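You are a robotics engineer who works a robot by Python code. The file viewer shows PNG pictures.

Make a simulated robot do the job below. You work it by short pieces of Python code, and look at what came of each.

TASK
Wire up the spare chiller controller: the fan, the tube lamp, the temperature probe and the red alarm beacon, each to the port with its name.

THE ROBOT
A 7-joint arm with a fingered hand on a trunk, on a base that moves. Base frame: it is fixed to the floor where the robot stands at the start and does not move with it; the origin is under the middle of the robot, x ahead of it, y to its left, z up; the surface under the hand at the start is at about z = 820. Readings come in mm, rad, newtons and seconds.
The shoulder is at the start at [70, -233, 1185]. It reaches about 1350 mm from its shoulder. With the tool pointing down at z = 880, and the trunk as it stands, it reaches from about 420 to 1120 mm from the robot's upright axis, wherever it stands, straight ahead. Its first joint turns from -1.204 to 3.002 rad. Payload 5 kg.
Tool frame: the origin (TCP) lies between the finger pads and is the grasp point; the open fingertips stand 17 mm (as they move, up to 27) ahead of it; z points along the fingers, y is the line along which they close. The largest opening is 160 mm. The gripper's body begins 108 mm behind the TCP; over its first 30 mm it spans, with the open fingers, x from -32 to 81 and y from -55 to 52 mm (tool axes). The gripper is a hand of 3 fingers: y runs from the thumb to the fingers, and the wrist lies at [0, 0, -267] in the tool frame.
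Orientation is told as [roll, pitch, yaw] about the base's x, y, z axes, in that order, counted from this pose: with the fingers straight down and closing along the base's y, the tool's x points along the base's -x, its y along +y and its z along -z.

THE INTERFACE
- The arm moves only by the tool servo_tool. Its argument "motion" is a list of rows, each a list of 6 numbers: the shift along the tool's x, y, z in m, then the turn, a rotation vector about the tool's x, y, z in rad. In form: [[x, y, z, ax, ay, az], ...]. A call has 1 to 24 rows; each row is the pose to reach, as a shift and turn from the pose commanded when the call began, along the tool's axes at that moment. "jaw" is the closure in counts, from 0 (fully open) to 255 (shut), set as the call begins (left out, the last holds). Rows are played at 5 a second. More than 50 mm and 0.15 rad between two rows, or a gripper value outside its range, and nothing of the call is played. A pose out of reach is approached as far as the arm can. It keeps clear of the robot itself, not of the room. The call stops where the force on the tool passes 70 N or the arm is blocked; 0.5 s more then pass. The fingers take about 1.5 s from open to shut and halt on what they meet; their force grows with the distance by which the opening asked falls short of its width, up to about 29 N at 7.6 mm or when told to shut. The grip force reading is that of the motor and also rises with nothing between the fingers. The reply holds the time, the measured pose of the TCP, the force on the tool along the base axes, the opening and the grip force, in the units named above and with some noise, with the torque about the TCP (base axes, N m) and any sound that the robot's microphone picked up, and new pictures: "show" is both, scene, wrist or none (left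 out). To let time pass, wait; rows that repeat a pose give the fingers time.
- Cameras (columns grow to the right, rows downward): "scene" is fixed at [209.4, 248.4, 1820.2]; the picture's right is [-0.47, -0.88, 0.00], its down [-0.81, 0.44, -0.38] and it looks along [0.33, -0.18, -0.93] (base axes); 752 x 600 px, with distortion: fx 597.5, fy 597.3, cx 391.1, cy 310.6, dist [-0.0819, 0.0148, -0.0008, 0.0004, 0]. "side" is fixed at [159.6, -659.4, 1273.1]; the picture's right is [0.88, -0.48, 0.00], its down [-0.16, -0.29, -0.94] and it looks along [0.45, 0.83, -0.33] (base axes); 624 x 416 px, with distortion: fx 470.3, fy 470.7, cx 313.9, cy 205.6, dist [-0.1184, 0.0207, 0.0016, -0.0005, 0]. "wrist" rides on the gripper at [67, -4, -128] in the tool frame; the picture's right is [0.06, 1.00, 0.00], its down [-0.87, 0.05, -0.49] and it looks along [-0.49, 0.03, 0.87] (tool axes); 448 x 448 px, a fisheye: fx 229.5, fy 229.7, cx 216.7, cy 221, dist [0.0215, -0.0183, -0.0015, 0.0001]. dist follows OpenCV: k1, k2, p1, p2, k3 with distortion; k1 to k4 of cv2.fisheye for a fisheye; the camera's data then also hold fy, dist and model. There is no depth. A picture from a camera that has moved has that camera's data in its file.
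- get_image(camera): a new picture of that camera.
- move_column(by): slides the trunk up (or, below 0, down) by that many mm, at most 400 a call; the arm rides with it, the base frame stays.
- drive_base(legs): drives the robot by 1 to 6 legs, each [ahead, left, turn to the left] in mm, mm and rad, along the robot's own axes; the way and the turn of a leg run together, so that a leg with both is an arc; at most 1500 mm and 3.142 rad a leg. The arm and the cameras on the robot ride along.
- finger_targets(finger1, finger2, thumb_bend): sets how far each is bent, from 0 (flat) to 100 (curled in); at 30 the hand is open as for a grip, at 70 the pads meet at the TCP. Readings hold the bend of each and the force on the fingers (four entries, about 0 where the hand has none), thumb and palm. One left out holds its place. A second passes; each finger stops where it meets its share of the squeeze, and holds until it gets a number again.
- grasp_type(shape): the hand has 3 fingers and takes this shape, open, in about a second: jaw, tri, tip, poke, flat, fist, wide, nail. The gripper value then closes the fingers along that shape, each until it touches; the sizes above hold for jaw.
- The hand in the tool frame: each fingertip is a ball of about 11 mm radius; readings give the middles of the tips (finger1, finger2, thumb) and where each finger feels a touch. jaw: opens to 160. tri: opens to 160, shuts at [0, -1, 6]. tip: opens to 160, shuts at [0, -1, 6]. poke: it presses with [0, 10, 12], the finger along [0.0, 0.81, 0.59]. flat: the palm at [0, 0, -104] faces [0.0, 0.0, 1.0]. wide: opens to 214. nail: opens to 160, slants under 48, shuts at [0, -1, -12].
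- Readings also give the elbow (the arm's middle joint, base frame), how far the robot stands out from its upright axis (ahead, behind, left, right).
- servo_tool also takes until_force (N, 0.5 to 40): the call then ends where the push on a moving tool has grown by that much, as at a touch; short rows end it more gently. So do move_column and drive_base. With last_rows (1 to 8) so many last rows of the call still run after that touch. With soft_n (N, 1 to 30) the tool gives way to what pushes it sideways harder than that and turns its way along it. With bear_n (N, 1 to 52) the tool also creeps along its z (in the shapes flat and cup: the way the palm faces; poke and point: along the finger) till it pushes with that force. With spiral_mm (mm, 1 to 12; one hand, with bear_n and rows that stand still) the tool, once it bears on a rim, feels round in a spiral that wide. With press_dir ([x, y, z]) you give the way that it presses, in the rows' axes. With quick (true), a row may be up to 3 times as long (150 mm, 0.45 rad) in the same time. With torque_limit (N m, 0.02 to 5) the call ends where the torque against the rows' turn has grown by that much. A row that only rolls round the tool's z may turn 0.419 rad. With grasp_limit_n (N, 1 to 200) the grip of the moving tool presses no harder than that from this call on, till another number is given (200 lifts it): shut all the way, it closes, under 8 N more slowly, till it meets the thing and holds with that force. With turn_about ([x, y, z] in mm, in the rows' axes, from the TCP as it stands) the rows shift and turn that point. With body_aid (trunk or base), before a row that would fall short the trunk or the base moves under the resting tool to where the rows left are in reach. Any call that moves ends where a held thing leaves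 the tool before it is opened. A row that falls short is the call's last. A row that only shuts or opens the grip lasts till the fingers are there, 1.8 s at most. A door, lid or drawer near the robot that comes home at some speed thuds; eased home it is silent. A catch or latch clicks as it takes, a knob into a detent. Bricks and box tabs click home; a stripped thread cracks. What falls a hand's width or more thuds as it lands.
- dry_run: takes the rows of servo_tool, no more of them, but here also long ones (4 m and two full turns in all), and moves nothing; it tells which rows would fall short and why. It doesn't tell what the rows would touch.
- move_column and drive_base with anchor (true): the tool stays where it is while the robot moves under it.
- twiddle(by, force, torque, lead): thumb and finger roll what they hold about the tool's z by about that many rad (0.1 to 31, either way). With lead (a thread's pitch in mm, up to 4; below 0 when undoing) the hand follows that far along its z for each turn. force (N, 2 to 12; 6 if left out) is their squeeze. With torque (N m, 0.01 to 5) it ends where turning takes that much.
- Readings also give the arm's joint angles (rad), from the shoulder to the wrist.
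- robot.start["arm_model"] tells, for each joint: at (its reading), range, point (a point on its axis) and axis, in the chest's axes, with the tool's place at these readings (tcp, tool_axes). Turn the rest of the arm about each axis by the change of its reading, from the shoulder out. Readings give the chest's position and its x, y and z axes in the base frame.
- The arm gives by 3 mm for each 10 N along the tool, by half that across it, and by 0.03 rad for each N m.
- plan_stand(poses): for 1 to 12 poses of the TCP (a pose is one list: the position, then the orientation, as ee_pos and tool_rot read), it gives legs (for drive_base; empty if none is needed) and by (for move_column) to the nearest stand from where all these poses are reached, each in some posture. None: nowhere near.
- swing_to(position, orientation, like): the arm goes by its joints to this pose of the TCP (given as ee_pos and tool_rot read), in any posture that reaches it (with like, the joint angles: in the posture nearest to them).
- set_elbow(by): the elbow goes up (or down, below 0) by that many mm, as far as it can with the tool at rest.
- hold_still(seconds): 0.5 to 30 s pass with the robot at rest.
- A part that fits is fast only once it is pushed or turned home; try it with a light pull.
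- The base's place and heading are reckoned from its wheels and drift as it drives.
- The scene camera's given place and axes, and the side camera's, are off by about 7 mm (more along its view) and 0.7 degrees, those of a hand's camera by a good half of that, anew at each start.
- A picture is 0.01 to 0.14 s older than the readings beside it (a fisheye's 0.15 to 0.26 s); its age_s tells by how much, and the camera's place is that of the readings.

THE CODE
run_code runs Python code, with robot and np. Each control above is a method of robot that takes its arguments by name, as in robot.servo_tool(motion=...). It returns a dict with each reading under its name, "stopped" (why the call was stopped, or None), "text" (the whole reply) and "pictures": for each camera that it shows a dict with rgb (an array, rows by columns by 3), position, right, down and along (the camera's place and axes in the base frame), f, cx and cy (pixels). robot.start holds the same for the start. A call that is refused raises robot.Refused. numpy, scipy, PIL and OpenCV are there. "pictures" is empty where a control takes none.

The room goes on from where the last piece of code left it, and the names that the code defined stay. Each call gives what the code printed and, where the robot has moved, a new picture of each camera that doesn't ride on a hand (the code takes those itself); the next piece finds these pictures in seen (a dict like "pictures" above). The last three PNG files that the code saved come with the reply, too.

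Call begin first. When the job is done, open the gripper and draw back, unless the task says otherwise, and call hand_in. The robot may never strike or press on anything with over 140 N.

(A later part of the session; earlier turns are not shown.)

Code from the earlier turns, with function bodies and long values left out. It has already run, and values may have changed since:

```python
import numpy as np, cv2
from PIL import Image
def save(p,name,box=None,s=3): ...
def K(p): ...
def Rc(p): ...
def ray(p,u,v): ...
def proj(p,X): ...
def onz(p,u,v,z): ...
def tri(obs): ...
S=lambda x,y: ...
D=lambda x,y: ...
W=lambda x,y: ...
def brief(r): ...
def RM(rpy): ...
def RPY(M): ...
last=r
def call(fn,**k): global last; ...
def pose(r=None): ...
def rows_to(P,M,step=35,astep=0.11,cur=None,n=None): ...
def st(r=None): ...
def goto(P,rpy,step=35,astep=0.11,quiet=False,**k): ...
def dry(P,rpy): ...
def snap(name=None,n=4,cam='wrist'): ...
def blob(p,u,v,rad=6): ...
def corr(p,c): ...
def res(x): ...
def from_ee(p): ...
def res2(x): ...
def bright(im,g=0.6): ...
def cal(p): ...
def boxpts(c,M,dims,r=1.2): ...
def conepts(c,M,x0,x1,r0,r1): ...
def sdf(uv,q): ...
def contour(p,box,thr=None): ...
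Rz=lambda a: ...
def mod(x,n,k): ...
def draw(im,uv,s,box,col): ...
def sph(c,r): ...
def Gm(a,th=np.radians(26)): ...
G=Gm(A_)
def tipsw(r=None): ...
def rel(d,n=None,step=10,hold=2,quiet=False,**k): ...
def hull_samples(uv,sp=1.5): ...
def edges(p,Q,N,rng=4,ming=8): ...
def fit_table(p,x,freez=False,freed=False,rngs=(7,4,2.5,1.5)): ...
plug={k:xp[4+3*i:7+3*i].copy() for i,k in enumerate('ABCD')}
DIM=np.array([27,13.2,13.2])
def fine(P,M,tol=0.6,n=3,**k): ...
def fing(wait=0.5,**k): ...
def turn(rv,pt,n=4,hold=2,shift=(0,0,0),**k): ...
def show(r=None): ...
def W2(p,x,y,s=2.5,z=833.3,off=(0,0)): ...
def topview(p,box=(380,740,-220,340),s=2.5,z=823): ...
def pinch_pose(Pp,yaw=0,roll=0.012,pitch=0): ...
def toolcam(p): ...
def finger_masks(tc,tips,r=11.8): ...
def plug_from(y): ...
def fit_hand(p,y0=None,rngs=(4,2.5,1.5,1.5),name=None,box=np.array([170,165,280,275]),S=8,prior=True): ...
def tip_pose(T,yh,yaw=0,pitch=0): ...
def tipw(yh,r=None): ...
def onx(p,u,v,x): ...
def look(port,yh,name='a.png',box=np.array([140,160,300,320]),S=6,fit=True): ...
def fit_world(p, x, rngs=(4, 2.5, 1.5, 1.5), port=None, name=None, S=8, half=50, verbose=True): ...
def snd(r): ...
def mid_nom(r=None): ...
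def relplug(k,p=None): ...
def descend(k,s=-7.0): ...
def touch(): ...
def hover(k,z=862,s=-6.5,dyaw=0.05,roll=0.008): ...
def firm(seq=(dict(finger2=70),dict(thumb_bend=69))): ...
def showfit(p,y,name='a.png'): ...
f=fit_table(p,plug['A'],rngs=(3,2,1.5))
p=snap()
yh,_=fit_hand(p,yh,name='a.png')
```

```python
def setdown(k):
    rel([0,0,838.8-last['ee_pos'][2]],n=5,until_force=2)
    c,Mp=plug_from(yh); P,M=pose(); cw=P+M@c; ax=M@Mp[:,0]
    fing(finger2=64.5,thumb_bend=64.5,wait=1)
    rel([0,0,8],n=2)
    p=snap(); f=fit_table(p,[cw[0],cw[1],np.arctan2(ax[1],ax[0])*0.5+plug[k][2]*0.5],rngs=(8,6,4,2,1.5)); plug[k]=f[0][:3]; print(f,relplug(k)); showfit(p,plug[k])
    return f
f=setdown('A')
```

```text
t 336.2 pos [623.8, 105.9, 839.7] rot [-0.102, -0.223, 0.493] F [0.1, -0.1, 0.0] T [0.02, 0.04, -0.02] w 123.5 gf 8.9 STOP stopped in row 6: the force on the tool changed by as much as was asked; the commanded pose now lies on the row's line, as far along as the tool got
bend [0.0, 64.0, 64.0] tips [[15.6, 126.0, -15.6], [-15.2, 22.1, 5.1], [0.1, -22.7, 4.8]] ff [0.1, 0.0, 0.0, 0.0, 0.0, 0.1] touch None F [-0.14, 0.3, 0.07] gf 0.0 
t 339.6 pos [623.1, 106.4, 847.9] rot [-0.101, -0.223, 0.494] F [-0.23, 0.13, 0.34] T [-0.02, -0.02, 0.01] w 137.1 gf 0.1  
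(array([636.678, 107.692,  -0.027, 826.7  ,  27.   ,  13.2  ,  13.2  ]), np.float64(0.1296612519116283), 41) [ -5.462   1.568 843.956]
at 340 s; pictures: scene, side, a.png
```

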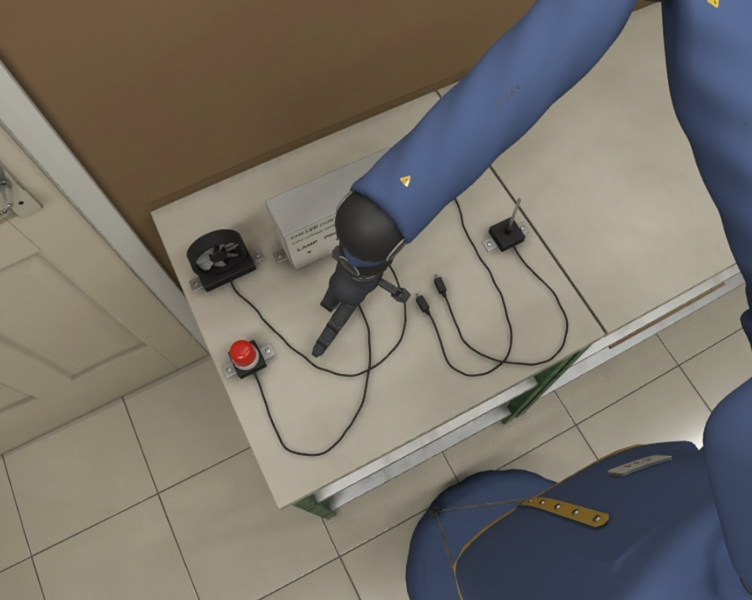

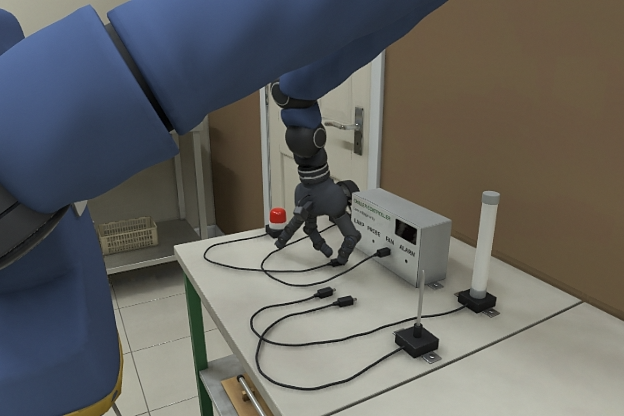

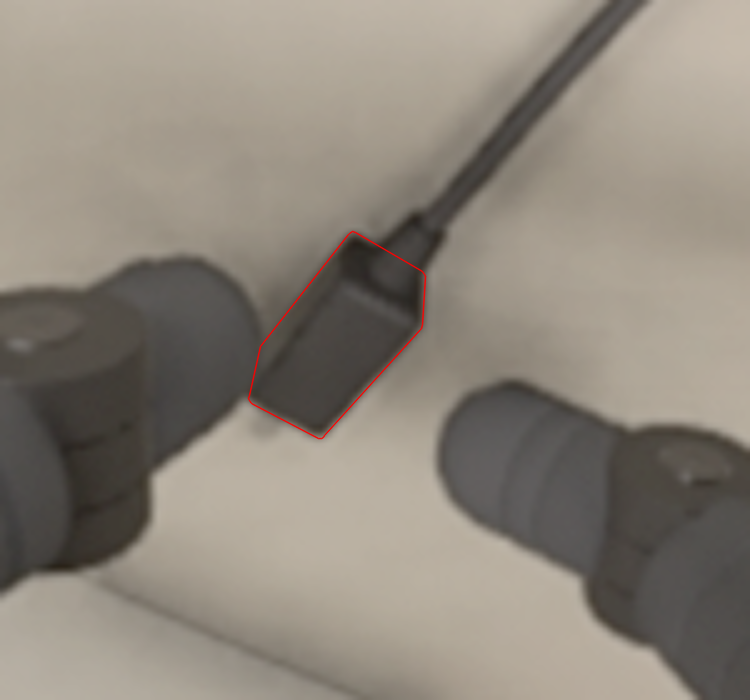

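```python
MID=np.array([-7.5,-0.5,5.8])
def mid_nom(r=None):
    P,M=pose(r); return P+M@MID
def clear():
    for i in range(5):
        r=call('hold_still',seconds=0.6)
        if r['mean force'][2]<0.45 and max(r['finger forces'])<0.25: break
        rel([0,0,0.5],n=1,quiet=True)
    st(); show()
def pick(k,s=-7.5,dyaw=0.0,roll=0.008):
    global MID
    MID=np.array([-7.5,-3.6,5.5])
    p=hover(k,z=846,s=s,dyaw=dyaw,roll=roll)
    p=descend(k,s=s)
    fing(finger2=68,thumb_bend=65)
    touch(); clear()
    p=snap(); f=fit_table(p,plug[k],rngs=(3,2,1.5)); plug[k]=f[0][:3]; print(f,relplug(k))
    MID=np.array([-7.5,-0.5,5.8])
    for kw in [dict(finger2=69,thumb_bend=66),dict(thumb_bend=68.3)]:
        r=fing(wait=1,**kw)
    p=snap(); st(); show()
    return fit_hand(p,name='a.png')[0]
yh=pick('A')
```

```text
t 340.8 pos [620.4, 103.3, 848.9] rot [-0.104, -0.224, 0.442] F [0.04, 0.38, -0.16] T [-0.01, 0.0, -0.02] w 137.1 gf 0.3  
(array([635.921, 106.634,  -0.027, 826.7  ,  27.   ,  13.2  ,  13.2  ]), np.float64(0.16479469093629873), 50)
t 342.1 pos [619.6, 107.6, 845.0] rot [-0.104, -0.224, 0.442] F [0.07, -0.05, -0.1] T [0.01, 0.0, -0.03] w 137.1 gf 0.1  
fit [636.792 106.89   -0.025] rms 0.16 37 mid in plug [ -7.882  -0.125 841.697]
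bend [0.0, 68.0, 65.0] tips [[15.6, 126.0, -15.6], [-15.3, 14.2, 6.3], [0.4, -21.9, 5.2]] ff [0.0, 0.1, 0.0, 0.0, 0.0, 0.0] touch None F [0.07, 0.46, -0.03] gf 0.2 
t 347.2 pos [619.6, 106.8, 837.6] rot [-0.102, -0.221, 0.441] F [-0.2, -0.3, 2.5] T [-0.07, 0.0, 0.03] w 135.3 gf 1.1 STOP stopped in row 13: the force on the tool changed by as much as was asked; the commanded pose now lies on the row's line, as far along as the tool got
t 347.7 pos [618.6, 109.2, 837.8] rot [-0.1, -0.222, 0.441] F [-0.21, -0.27, 1.13] T [0.01, 0.02, 0.0] w 136.1 gf 0.1  
  tips [[15.6, 126.0, -15.6], [-14.9, 13.8, 5.3], [-0.1, -23.5, 4.0]] ff [0.1, 0.1, 0.0, 0.1, 0.0, 0.0] touch None bend [0.0, 68.0, 64.0]
[[550.1, 217.2, 837.2], [627.4, 128.0, 834.6], [629.2, 87.9, 836.2]]
t 349.9 pos [620.0, 107.1, 838.4] rot [-0.1, -0.222, 0.441] F [0.15, 0.36, 0.25] T [-0.04, 0.0, 0.03] w 135.3 gf 0.1  
  tips [[15.6, 126.0, -15.6], [-14.9, 13.8, 5.3], [-0.3, -22.1, 4.6]] ff [0.0, 0.1, 0.0, 0.0, 0.2, 0.0] touch None bend [0.0, 68.0, 66.0]
(array([638.096, 106.982,  -0.031, 826.7  ,  27.   ,  13.2  ,  13.2  ]), np.float64(0.2670050945755915), 34) [ -8.694  -0.28  834.964]
bend [0.0, 69.0, 66.0] tips [[15.6, 126.0, -15.6], [-14.8, 13.5, 5.2], [0.2, -19.6, 3.7]] ff [0.0, 0.3, 0.0, 0.0, 0.4, 0.1] touch [None, [-10.7, 3.9, 6.4], [-4.9, -9.4, 5.6]] F [0.07, -0.03, 0.5] gf 0.2 
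bend [0.0, 71.0, 67.0] tips [[15.6, 126.0, -15.6], [-15.5, 8.3, 5.0], [-0.7, -20.0, 6.7]] ff [0.0, 3.6, 0.0, 0.1, 6.0, 0.0] touch [None, [-11.1, 0.7, 6.5], [-0.4, -15.0, 11.5]] F [0.07, -1.06, 2.51] gf 4.5 
t 355.6 pos [619.2, 109.0, 838.2] rot [-0.104, -0.221, 0.441] F [0.72, -1.18, 2.41] T [-0.05, -0.01, -0.01] w 134.0 gf 5.2  
  tips [[15.6, 126.0, -15.6], [-15.5, 8.3, 5.0], [-0.7, -20.0, 6.7]] ff [0.0, 3.6, 0.0, 0.0, 6.0, 0.0] touch [None, [-11.1, 1.4, 7.3], [-1.1, -15.3, 11.3]] bend [0.0, 71.0, 67.0]
inhand ypr deg [-1.3 -0.3 10.1] pinch in plug [-7.1  0.7  7. ] tip(tool) [-32.3 -17.8  19.8] rms 0.21 50 15 12
at 356 s; pictures: scene, side, a.png
```

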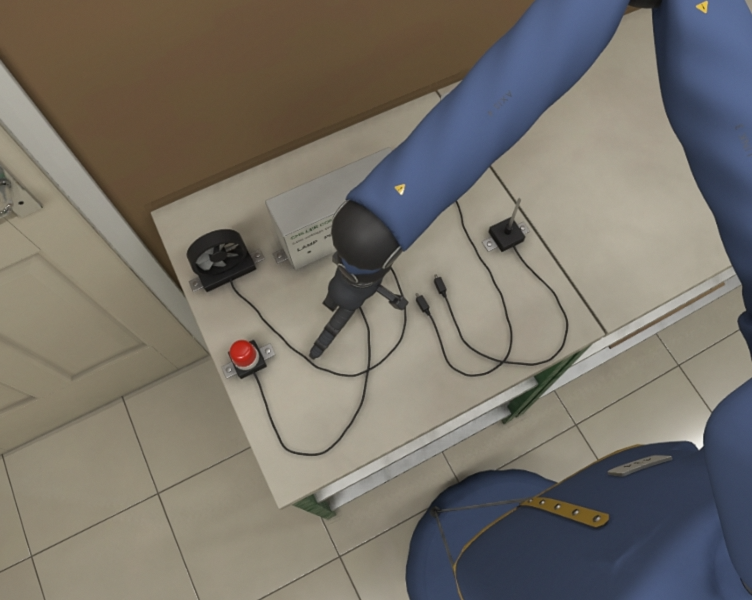

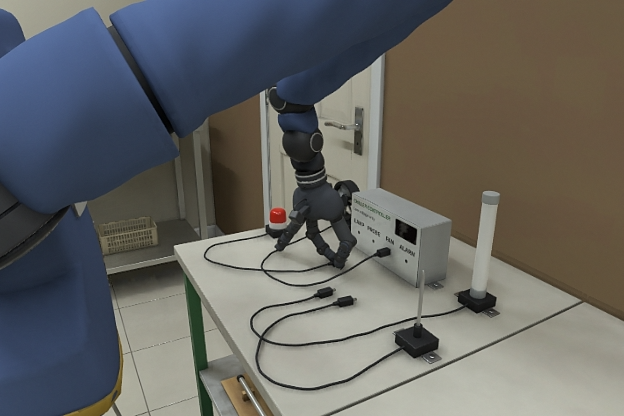

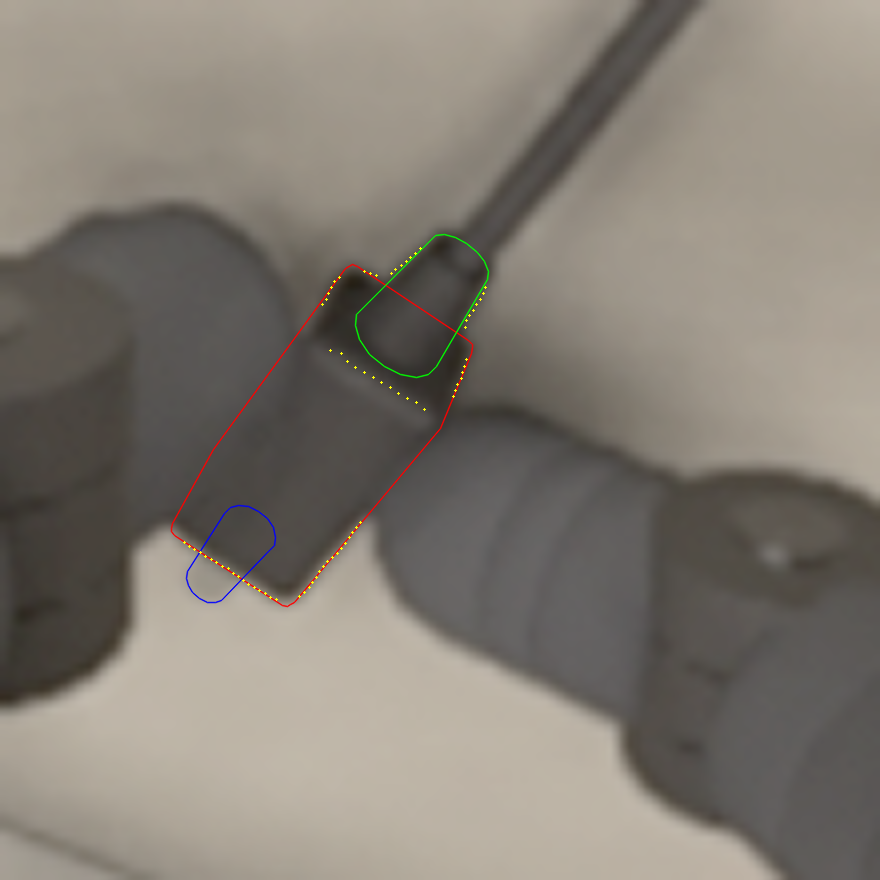

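```python
def firm(seq=(dict(thumb_bend=69.2),dict(finger2=70.2))):
    ims=[]
    rel([0,0,4],n=4); show()
    for kw in seq:
        r=fing(wait=1,**kw)
        p=snap(); ims.append(bright(p['rgb'],.6)[160:270,170:280])
        if r['fingertips'][2][1]>-11 or r['finger forces'][1]>8.5 or r['finger forces'][1]<2: break
    st(); show(); save(np.hstack(ims),'a.png',None,5.5)
    return fit_hand(p,name='b.png')[0]
yh=firm()
```

```text
t 356.8 pos [620.4, 107.9, 841.4] rot [-0.103, -0.222, 0.441] F [-0.01, -0.09, -0.35] T [-0.02, -0.02, 0.01] w 134.0 gf 4.2  
  tips [[15.6, 126.0, -15.6], [-14.4, 9.1, 5.6], [-0.7, -20.0, 6.7]] ff [0.0, 4.0, 0.0, 0.1, 4.0, 0.1] touch [None, [-10.9, 1.4, 6.6], [-5.4, -10.7, 7.2]] bend [0.0, 71.0, 67.0]
bend [0.0, 66.0, 69.0] tips [[15.6, 126.0, -15.6], [-15.2, 19.1, 6.8], [0.7, -9.9, 3.4]] ff [0.0, 2.6, 0.0, 0.1, 2.7, 0.1] touch [None, [-9.7, 10.7, 7.4], [-4.7, -1.4, 6.0]] F [-0.48, -0.01, 0.11] gf 2.3 
t 359.3 pos [620.3, 107.9, 841.3] rot [-0.103, -0.222, 0.441] F [-0.47, -0.27, -0.53] T [0.02, 0.0, 0.01] w 124.3 gf 2.2  
  tips [[15.6, 126.0, -15.6], [-15.2, 19.1, 6.8], [0.7, -9.9, 3.4]] ff [0.1, 2.6, 0.0, 0.1, 2.7, 0.0] touch [None, [-9.9, 11.2, 7.9], [-5.3, -2.0, 5.8]] bend [0.0, 66.0, 69.0]
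inhand ypr deg [ -6.3   3.2 -19.2] pinch in plug [-7.2 -0.2  7. ] tip(tool) [-28.6 -12.2  19. ] rms 0.18 47 20 11
at 359 s; pictures: scene, side, a.png, b.png
```

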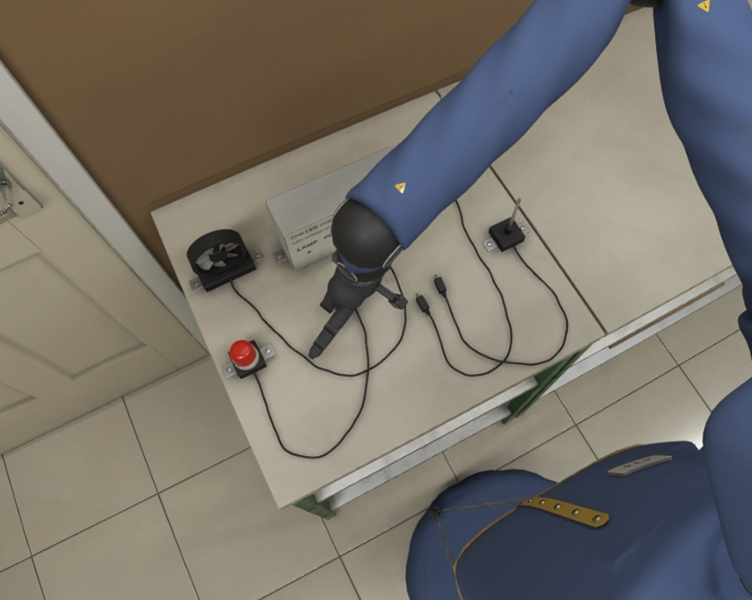

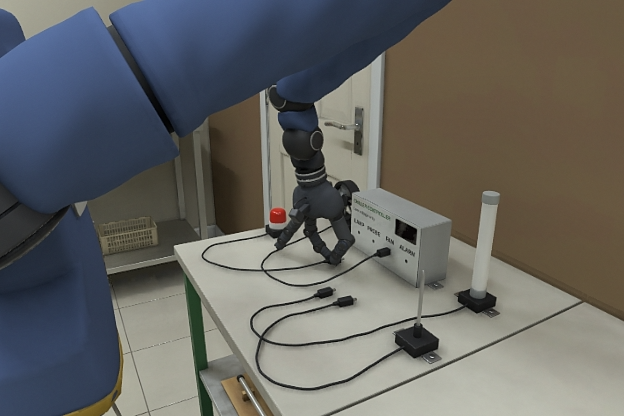

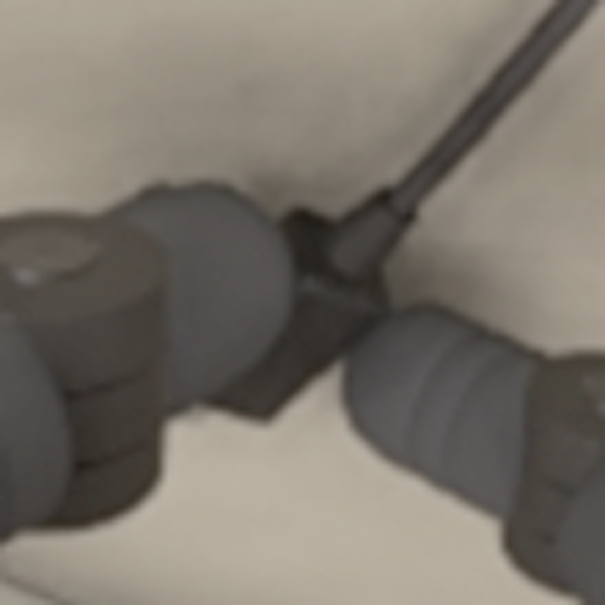

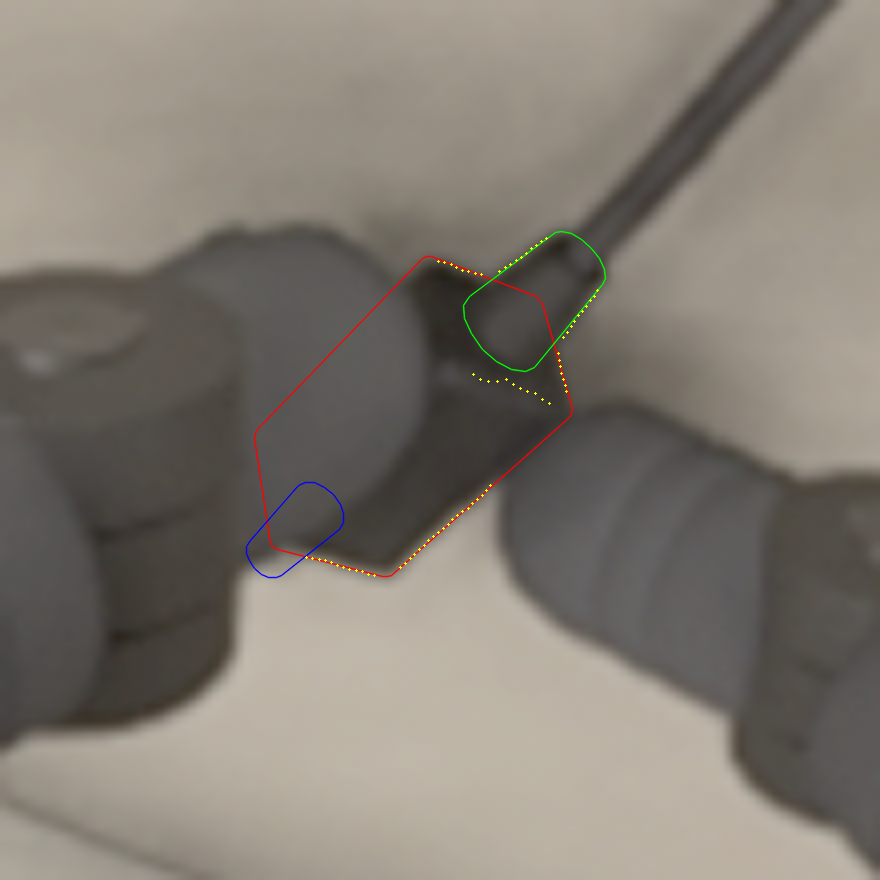

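```python
r=fing(wait=1,finger2=70.5)
p=snap(); show(); yh,_=fit_hand(p,name='b.png')
```

```text
bend [0.0, 65.0, 72.0] tips [[15.6, 126.0, -15.6], [-15.3, 18.2, 9.8], [-0.1, -6.3, 0.5]] ff [0.0, 7.7, 0.1, 0.0, 10.7, 0.0] touch [None, [-10.4, 12.0, 12.0], [-3.8, 0.6, 6.6]] F [-0.41, -0.02, 4.07] gf 8.9 
  tips [[15.6, 126.0, -15.6], [-15.3, 18.2, 9.8], [-0.1, -6.3, 0.5]] ff [0.0, 7.7, 0.0, 0.1, 10.6, 0.1] touch [None, [-9.8, 12.9, 11.8], [-4.2, 0.5, 7.5]] bend [0.0, 65.0, 72.0]
inhand ypr deg [-14.9   1.9 -37. ] pinch in plug [-5.6  1.   7.2] tip(tool) [-25.6 -15.5  13.2] rms 0.17 24 25 4
at 362 s; pictures: scene, side, b.png
```

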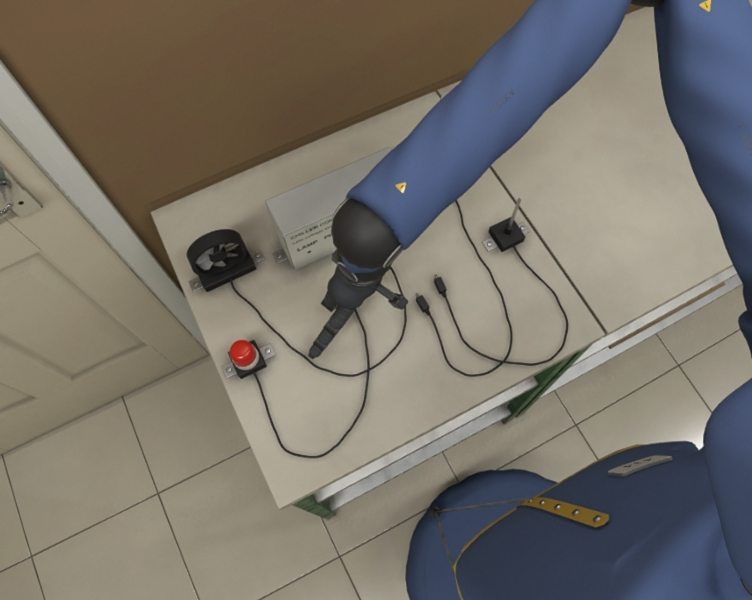

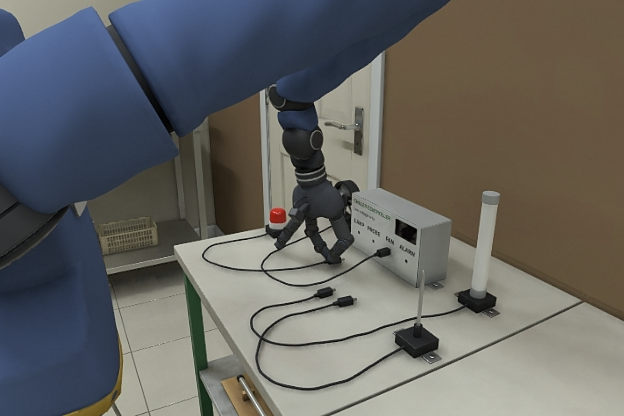

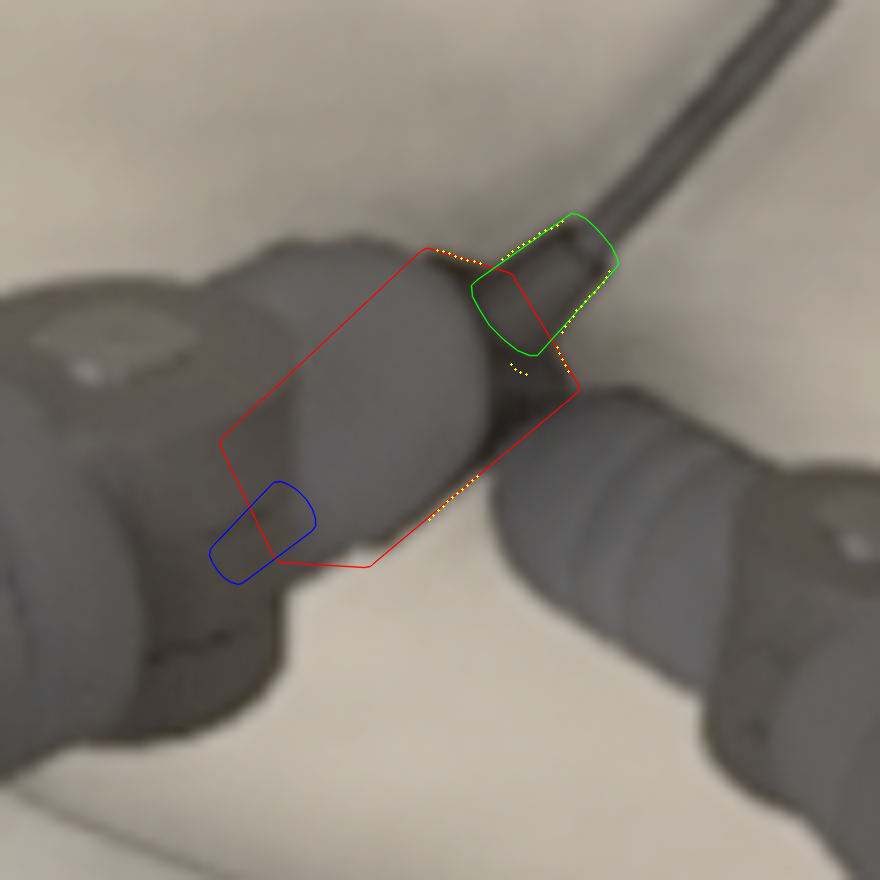

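```python
fing(finger2=64.5,thumb_bend=64.5,wait=1)
rel([0,0,8],n=2)
p=snap(); f=fit_table(p,plug['A']+[-2,3,0],rngs=(9,7,5,3,2,1.5)); print(f); showfit(p,f[0][:3])
```

```text
bend [0.0, 64.0, 64.0] tips [[15.6, 126.0, -15.6], [-15.3, 23.2, 6.1], [-0.1, -23.6, 4.9]] ff [0.0, 0.1, 0.0, 0.0, 0.0, 0.1] touch None F [-0.15, 0.31, 0.04] gf 0.0 
t 365.1 pos [619.8, 108.1, 849.2] rot [-0.1, -0.221, 0.441] F [-0.58, -0.32, -0.11] T [-0.02, 0.0, 0.04] w 138.0 gf 0.0  
(array([632.995, 110.674,  -0.05 , 826.7  ,  27.   ,  13.2  ,  13.2  ]), np.float64(0.10106688572929612), 53)
at 366 s; pictures: scene, side, a.png
```

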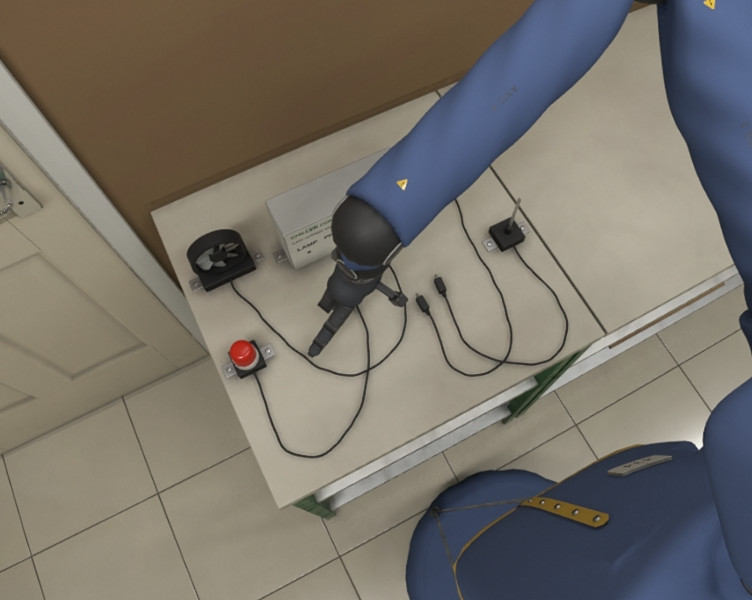

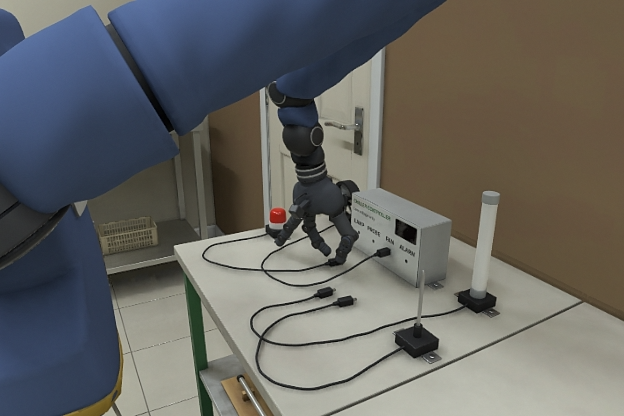

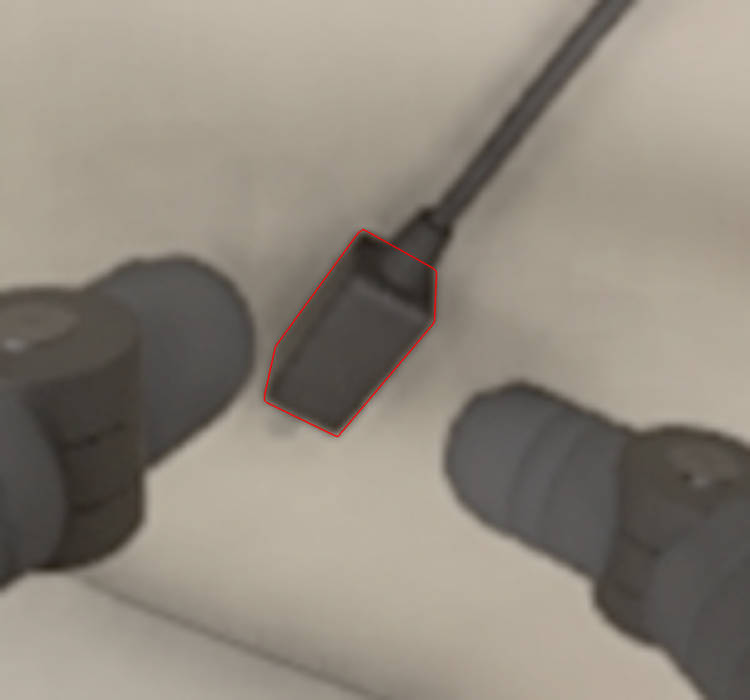

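```python
plug['A']=f[0][:3]
yh=pick('A')
rel([0,0,5],n=5); show()
p=snap(); yh,_=fit_hand(p,name='b.png')
```

```text
t 366.3 pos [617.2, 108.3, 849.9] rot [-0.102, -0.225, 0.411] F [0.01, 0.05, 0.04] T [0.0, 0.01, -0.01] w 138.0 gf 0.1  
(array([633.526, 110.789,  -0.053, 826.7  ,  27.   ,  13.2  ,  13.2  ]), np.float64(0.1828815039974482), 52)
t 367.8 pos [616.6, 111.6, 844.1] rot [-0.102, -0.225, 0.412] F [-0.15, 0.03, 0.23] T [-0.01, -0.04, 0.0] w 138.0 gf 0.0  
fit [632.695 111.117  -0.046] rms 0.26 40 mid in plug [ -6.695  -0.259 840.685]
bend [0.0, 68.0, 65.0] tips [[15.6, 126.0, -15.6], [-14.9, 14.7, 6.0], [0.1, -22.9, 5.3]] ff [0.1, 0.0, 0.0, 0.0, 0.0, 0.0] touch None F [-0.06, -0.23, -0.06] gf 0.2 
t 372.8 pos [616.4, 111.2, 837.8] rot [-0.104, -0.223, 0.411] F [1.0, -0.6, 0.2] T [-0.05, -0.01, -0.02] w 135.2 gf 0.5 STOP stopped in row 13: the force on the tool changed by as much as was asked; the commanded pose now lies on the row's line, as far along as the tool got
t 373.3 pos [616.3, 111.2, 838.3] rot [-0.104, -0.225, 0.411] F [0.51, 0.07, 1.71] T [-0.03, 0.01, -0.02] w 135.0 gf 1.1  
  tips [[15.6, 126.0, -15.6], [-14.9, 14.0, 5.6], [-0.3, -20.6, 4.5]] ff [0.1, 0.0, 0.0, 0.0, 2.1, 0.1] touch [None, None, [7.1, -24.4, 18.9]] bend [0.0, 68.0, 66.0]
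[[551.1, 221.3, 837.2], [625.7, 129.9, 834.8], [625.4, 92.3, 836.1]]
t 375.2 pos [616.4, 111.2, 837.7] rot [-0.102, -0.225, 0.412] F [0.08, -0.28, -0.21] T [0.02, -0.04, 0.0] w 135.8 gf 0.1  
  tips [[15.6, 126.0, -15.6], [-14.9, 14.0, 5.6], [-0.6, -22.2, 4.6]] ff [0.1, 0.1, 0.0, 0.0, 0.1, 0.0] touch None bend [0.0, 68.0, 64.0]
(array([634.213, 111.129,  -0.05 , 826.7  ,  27.   ,  13.2  ,  13.2  ]), np.float64(0.2490119923459821), 33) [ -8.379  -0.864 834.397]
bend [0.0, 69.0, 67.0] tips [[15.6, 126.0, -15.6], [-15.2, 13.7, 5.9], [0.1, -20.1, 4.3]] ff [0.0, 0.1, 0.0, 0.1, 2.6, 0.1] touch [None, None, [5.8, -22.4, 18.4]] F [0.0, -0.29, 0.98] gf 0.9 
bend [0.0, 68.0, 67.0] tips [[15.6, 126.0, -15.6], [-14.7, 13.9, 6.7], [-0.2, -16.9, 3.6]] ff [0.0, 1.9, 0.0, 0.0, 0.8, 0.0] touch [None, [-9.4, 9.2, 13.1], [-4.8, -6.5, 5.0]] F [0.09, 0.01, 2.82] gf 1.3 
t 380.9 pos [616.5, 110.1, 837.8] rot [-0.103, -0.226, 0.411] F [0.11, 0.07, 0.81] T [-0.07, -0.05, -0.02] w 133.0 gf 3.6  
  tips [[15.6, 126.0, -15.6], [-14.2, 11.1, 8.0], [0.0, -19.5, 5.8]] ff [0.0, 2.3, 0.1, 0.0, 5.3, 0.1] touch [None, [-10.2, 2.3, 6.3], [2.4, -17.5, 13.6]] bend [0.0, 70.0, 67.0]
inhand ypr deg [ -0.3  -3.8 -22.3] pinch in plug [-5.8 -4.2  7.1] tip(tool) [-31.6 -14.2  20.1] rms 0.62 27 17 8
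t 383.1 pos [616.3, 110.6, 841.3] rot [-0.102, -0.225, 0.412] F [-0.16, 0.21, -0.28] T [-0.02, -0.02, 0.02] w 128.9 gf 6.6  
  tips [[15.6, 126.0, -15.6], [-14.7, 11.7, 11.5], [-0.4, -15.3, 8.7]] ff [0.0, 6.6, 0.0, 0.0, 6.4, 0.1] touch [None, [-11.3, 6.1, 10.4], [-5.4, -5.8, 10.8]] bend [0.0, 67.0, 70.0]
inhand ypr deg [-5.   0.5 -0. ] pinch in plug [-4.9 -0.6  6.4] tip(tool) [-29.2 -14.3  23.2] rms 0.21 42 16 8
at 384 s; pictures: scene, side, a.png, b.png
```

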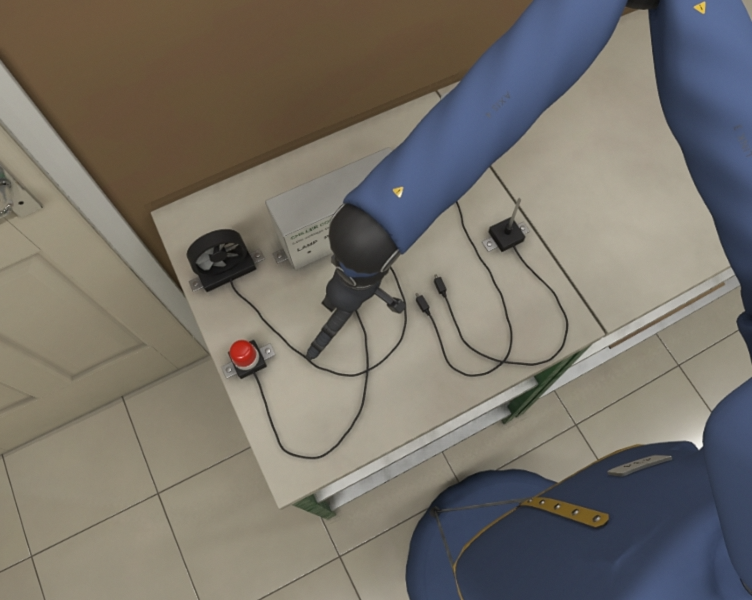

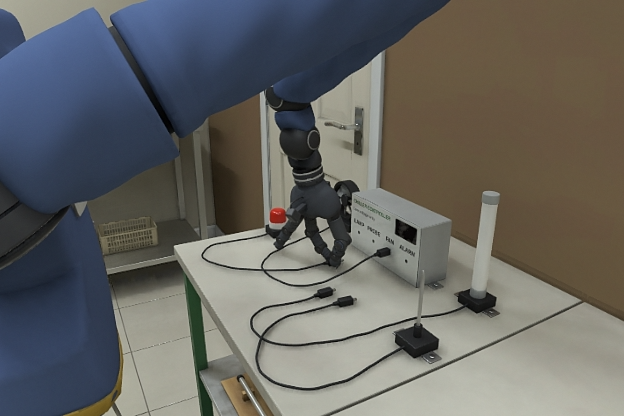

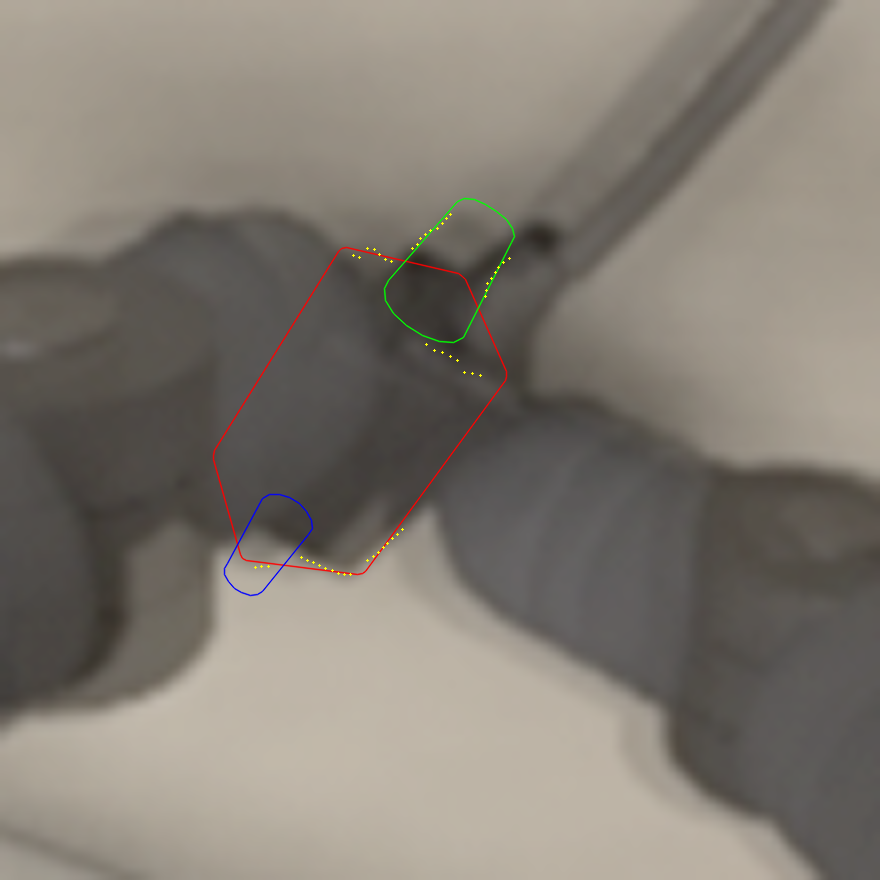

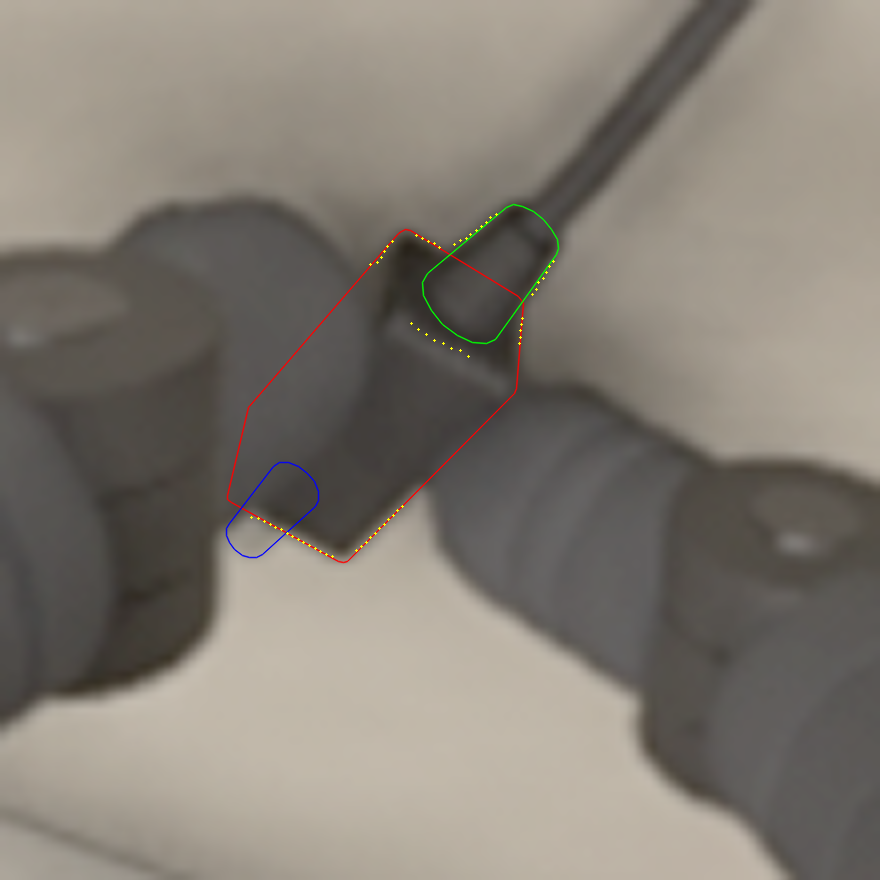

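```python
rel([0,0,4],n=4); show()
r=fing(wait=1,finger2=70.4,thumb_bend=68.6)
p=snap(); show(); yh,_=fit_hand(p,name='b.png')
```

```text
t 384.9 pos [616.0, 109.7, 846.4] rot [-0.102, -0.223, 0.412] F [-0.12, 0.0, 0.16] T [0.0, -0.02, 0.03] w 128.9 gf 6.7  
  tips [[15.6, 126.0, -15.6], [-14.7, 11.7, 11.5], [-0.4, -15.3, 8.7]] ff [0.0, 6.5, 0.0, 0.0, 6.3, 0.0] touch [None, [-11.3, 6.0, 10.2], [-5.1, -6.4, 9.9]] bend [0.0, 67.0, 70.0]
bend [0.0, 70.0, 69.0] tips [[15.6, 126.0, -15.6], [-15.0, 10.5, 5.9], [0.2, -16.1, 5.2]] ff [0.1, 0.0, 0.0, 0.0, 0.0, 0.0] touch None F [0.01, -0.25, -0.06] gf 0.0 
  tips [[15.6, 126.0, -15.6], [-15.0, 10.5, 5.9], [0.2, -16.1, 5.2]] ff [0.1, 0.1, 0.0, 0.0, 0.1, 0.0] touch None bend [0.0, 70.0, 69.0]
inhand ypr deg [ 0.2 -5.7  7.5] pinch in plug [0.1 2.3 5.1] tip(tool) [-25.8 -13.8  14.1] rms 0.47 38 22 12
at 388 s; pictures: scene, side, b.png
```

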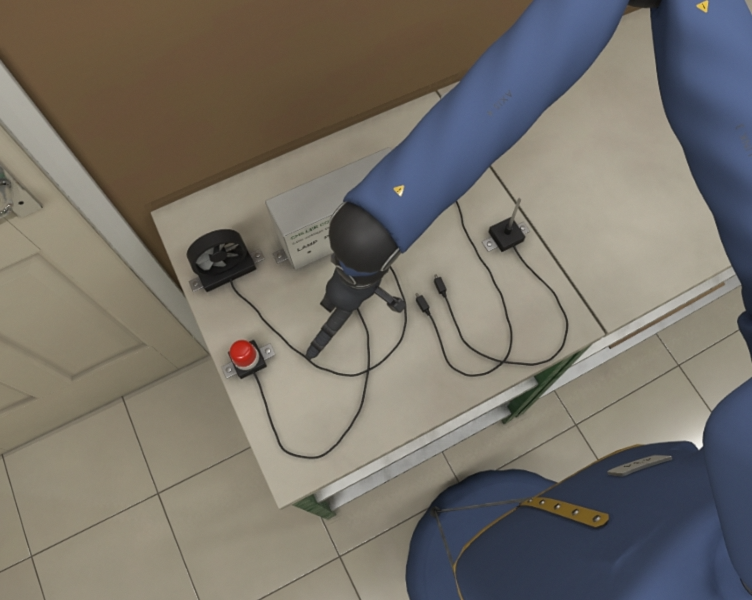

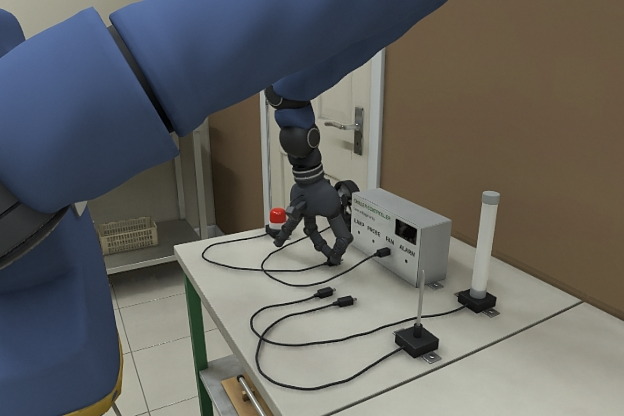

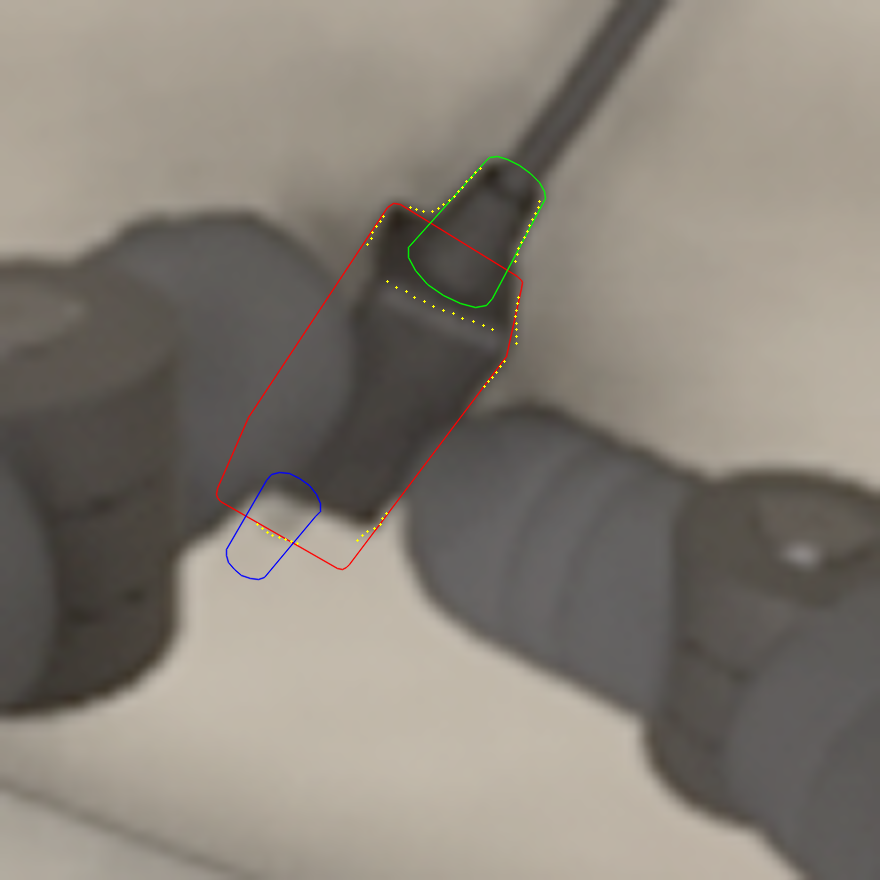

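```python
fing(finger2=64.5,thumb_bend=64.5,wait=0.5)
rel([0,0,25],n=3)
p=snap(); f=fit_table(p,plug['A']+[0,2,0.03],rngs=(9,7,5,3,2,1.5)); print(f); showfit(p,f[0][:3]); plug['A']=f[0][:3]
G2=G.copy(); G3=Gm(np.radians(1),np.radians(9))
rel([-10,0,45],n=3)
G=G3; Pc=np.array([-7.5,0,5.5]); MID=Pc.copy()
y=plug['A']
goto(*pinch_pose([y[0]-10,y[1],905],y[2],-0.012))
r=call('grasp_type',shape='jaw')
r=call('servo_tool',motion=[[0]*6]*3,jaw=212); show(); st()
```

```text
bend [0.0, 64.0, 63.0] tips [[15.6, 126.0, -15.6], [-15.7, 22.6, 6.8], [0.4, -23.7, 4.0]] ff [0.0, 0.0, 0.0, 0.1, 0.0, 0.0] touch None F [0.18, 0.48, -0.16] gf 0.1 
t 390.2 pos [616.9, 111.1, 872.1] rot [-0.101, -0.223, 0.414] F [-0.41, 0.12, 0.48] T [-0.02, 0.0, 0.0] w 137.7 gf 0.1  
(array([632.463, 113.198,  -0.033, 826.7  ,  27.   ,  13.2  ,  13.2  ]), np.float64(0.10863726961374548), 48)
t 391.8 pos [605.8, 111.0, 916.3] rot [-0.101, -0.225, 0.414] F [-0.28, 0.19, 0.4] T [-0.02, 0.0, -0.01] w 137.7 gf 0.1  
t 393.1 pos [614.9, 112.9, 909.3] rot [-0.019, -0.017, 0.119] F [0.1, -0.69, 0.37] T [0.0, 0.01, 0.01] w 137.7 gf 0.1  
  tips [[14.9, 23.4, 5.8], [-14.8, 23.5, 6.5], [0.2, -26.4, 5.0]] ff [0.0, 0.0, 0.1, 0.1, 0.0, 0.0] touch None bend [64.0, 64.0, 63.0]
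t 397.3 pos [615.0, 112.7, 909.2] rot [-0.019, -0.017, 0.119] F [-0.09, -0.02, 0.0] T [0.02, -0.01, 0.0] w 28.3 gf 0.1
at 397 s; pictures: scene, side, a.png
```

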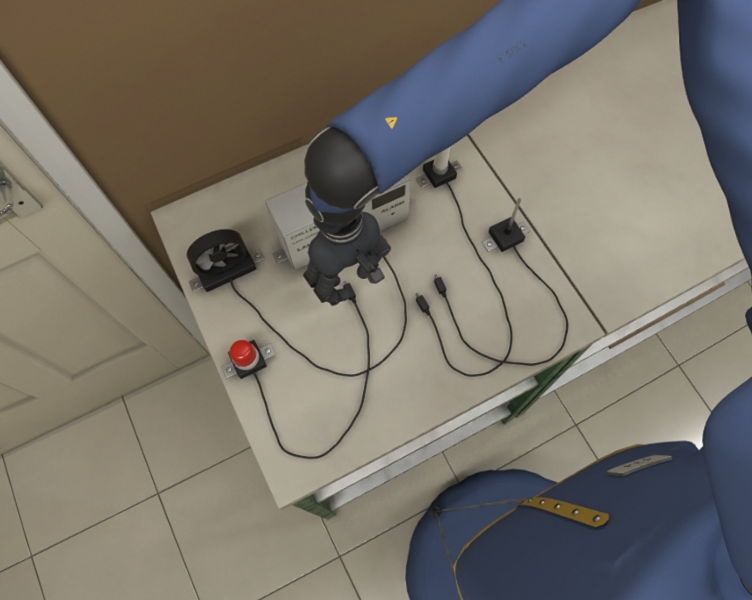

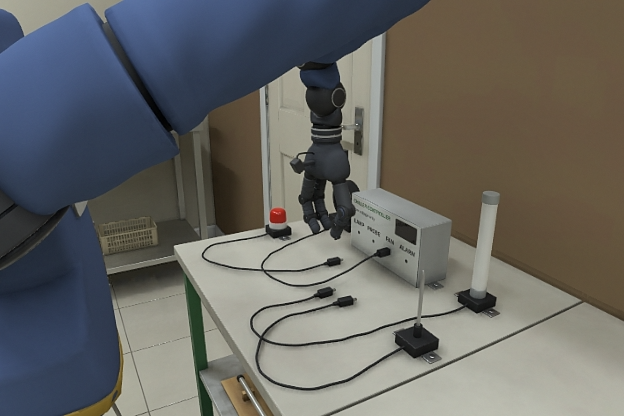

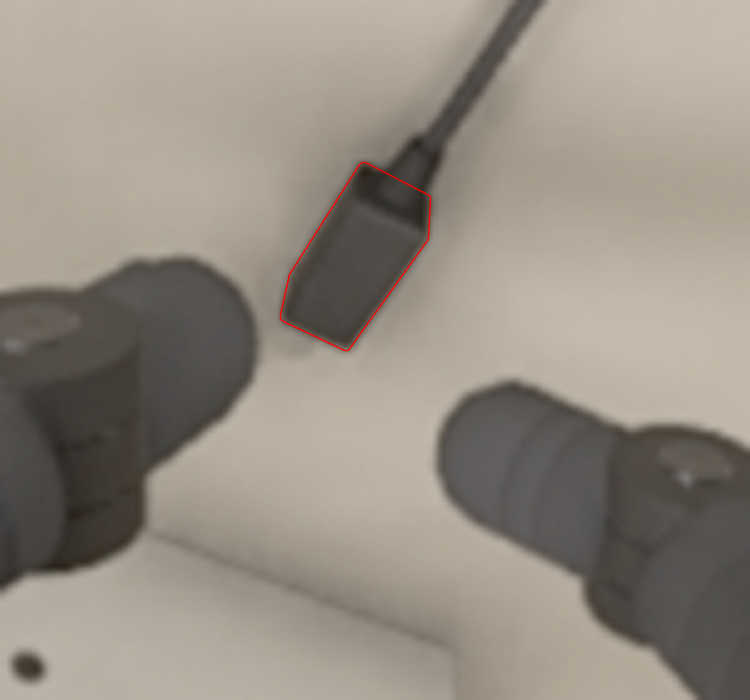

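```python
MID=np.array([-7.5,-1.0,5.5])
p=hover('A',z=858,s=0.8,dyaw=0,roll=-0.012)
p=descend('A',s=0.8)
r=call('servo_tool',motion=[[0]*6]*2,jaw=222); show()
touch()
p=snap(); f=fit_table(p,plug['A'],rngs=(3,2,1.5)); plug['A']=f[0][:3]; print(f,relplug('A')); showfit(p,plug['A'])
```

```text
t 398.6 pos [626.1, 112.3, 863.5] rot [-0.011, -0.019, 0.128] F [-0.28, -0.11, -0.29] T [-0.03, 0.03, 0.02] w 28.0 gf 0.0  
(array([631.608, 112.381,  -0.028, 826.7  ,  27.   ,  13.2  ,  13.2  ]), np.float64(0.15612762818403167), 51)
t 400.4 pos [624.3, 113.6, 847.1] rot [-0.011, -0.019, 0.128] F [0.38, -0.21, -0.6] T [0.0, -0.01, 0.03] w 28.0 gf 0.0  
fit [631.398 113.29   -0.034] rms 0.19 55 mid in plug [  0.566   0.348 841.755]
  tips [[14.8, 20.4, 6.1], [-14.6, 19.7, 6.6], [-0.1, -21.4, 4.8]] ff [0.1, 0.0, 0.0, 0.1, 0.1, 0.0] touch None bend [65.0, 65.0, 65.0]
t 405.2 pos [624.9, 111.9, 838.7] rot [-0.01, -0.019, 0.128] F [-0.5, -0.2, -0.3] T [-0.01, -0.02, -0.05] w 20.6 gf 0.2 STOP stopped in row 13: the force on the tool changed by as much as was asked; the commanded pose now lies on the row's line, as far along as the tool got
t 405.7 pos [624.9, 111.9, 838.7] rot [-0.01, -0.019, 0.128] F [0.07, -0.05, 0.04] T [0.02, 0.01, -0.01] w 20.6 gf 0.1  
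  tips [[14.8, 20.4, 6.1], [-14.4, 21.3, 6.1], [-0.1, -21.4, 4.8]] ff [0.4, 0.1, 0.1, 0.1, 0.0, 0.0] touch [[20.7, 19.0, 18.9], None, None] bend [65.0, 65.0, 65.0]
[[607.7, 130.2, 832.1], [636.6, 134.8, 832.7], [627.8, 90.7, 834.1]]
(array([631.857, 112.639,  -0.028, 826.7  ,  27.   ,  13.2  ,  13.2  ]), np.float64(0.29094315239511687), 57) [  0.74   -0.794 833.354]
at 406 s; pictures: scene, side, a.png
```

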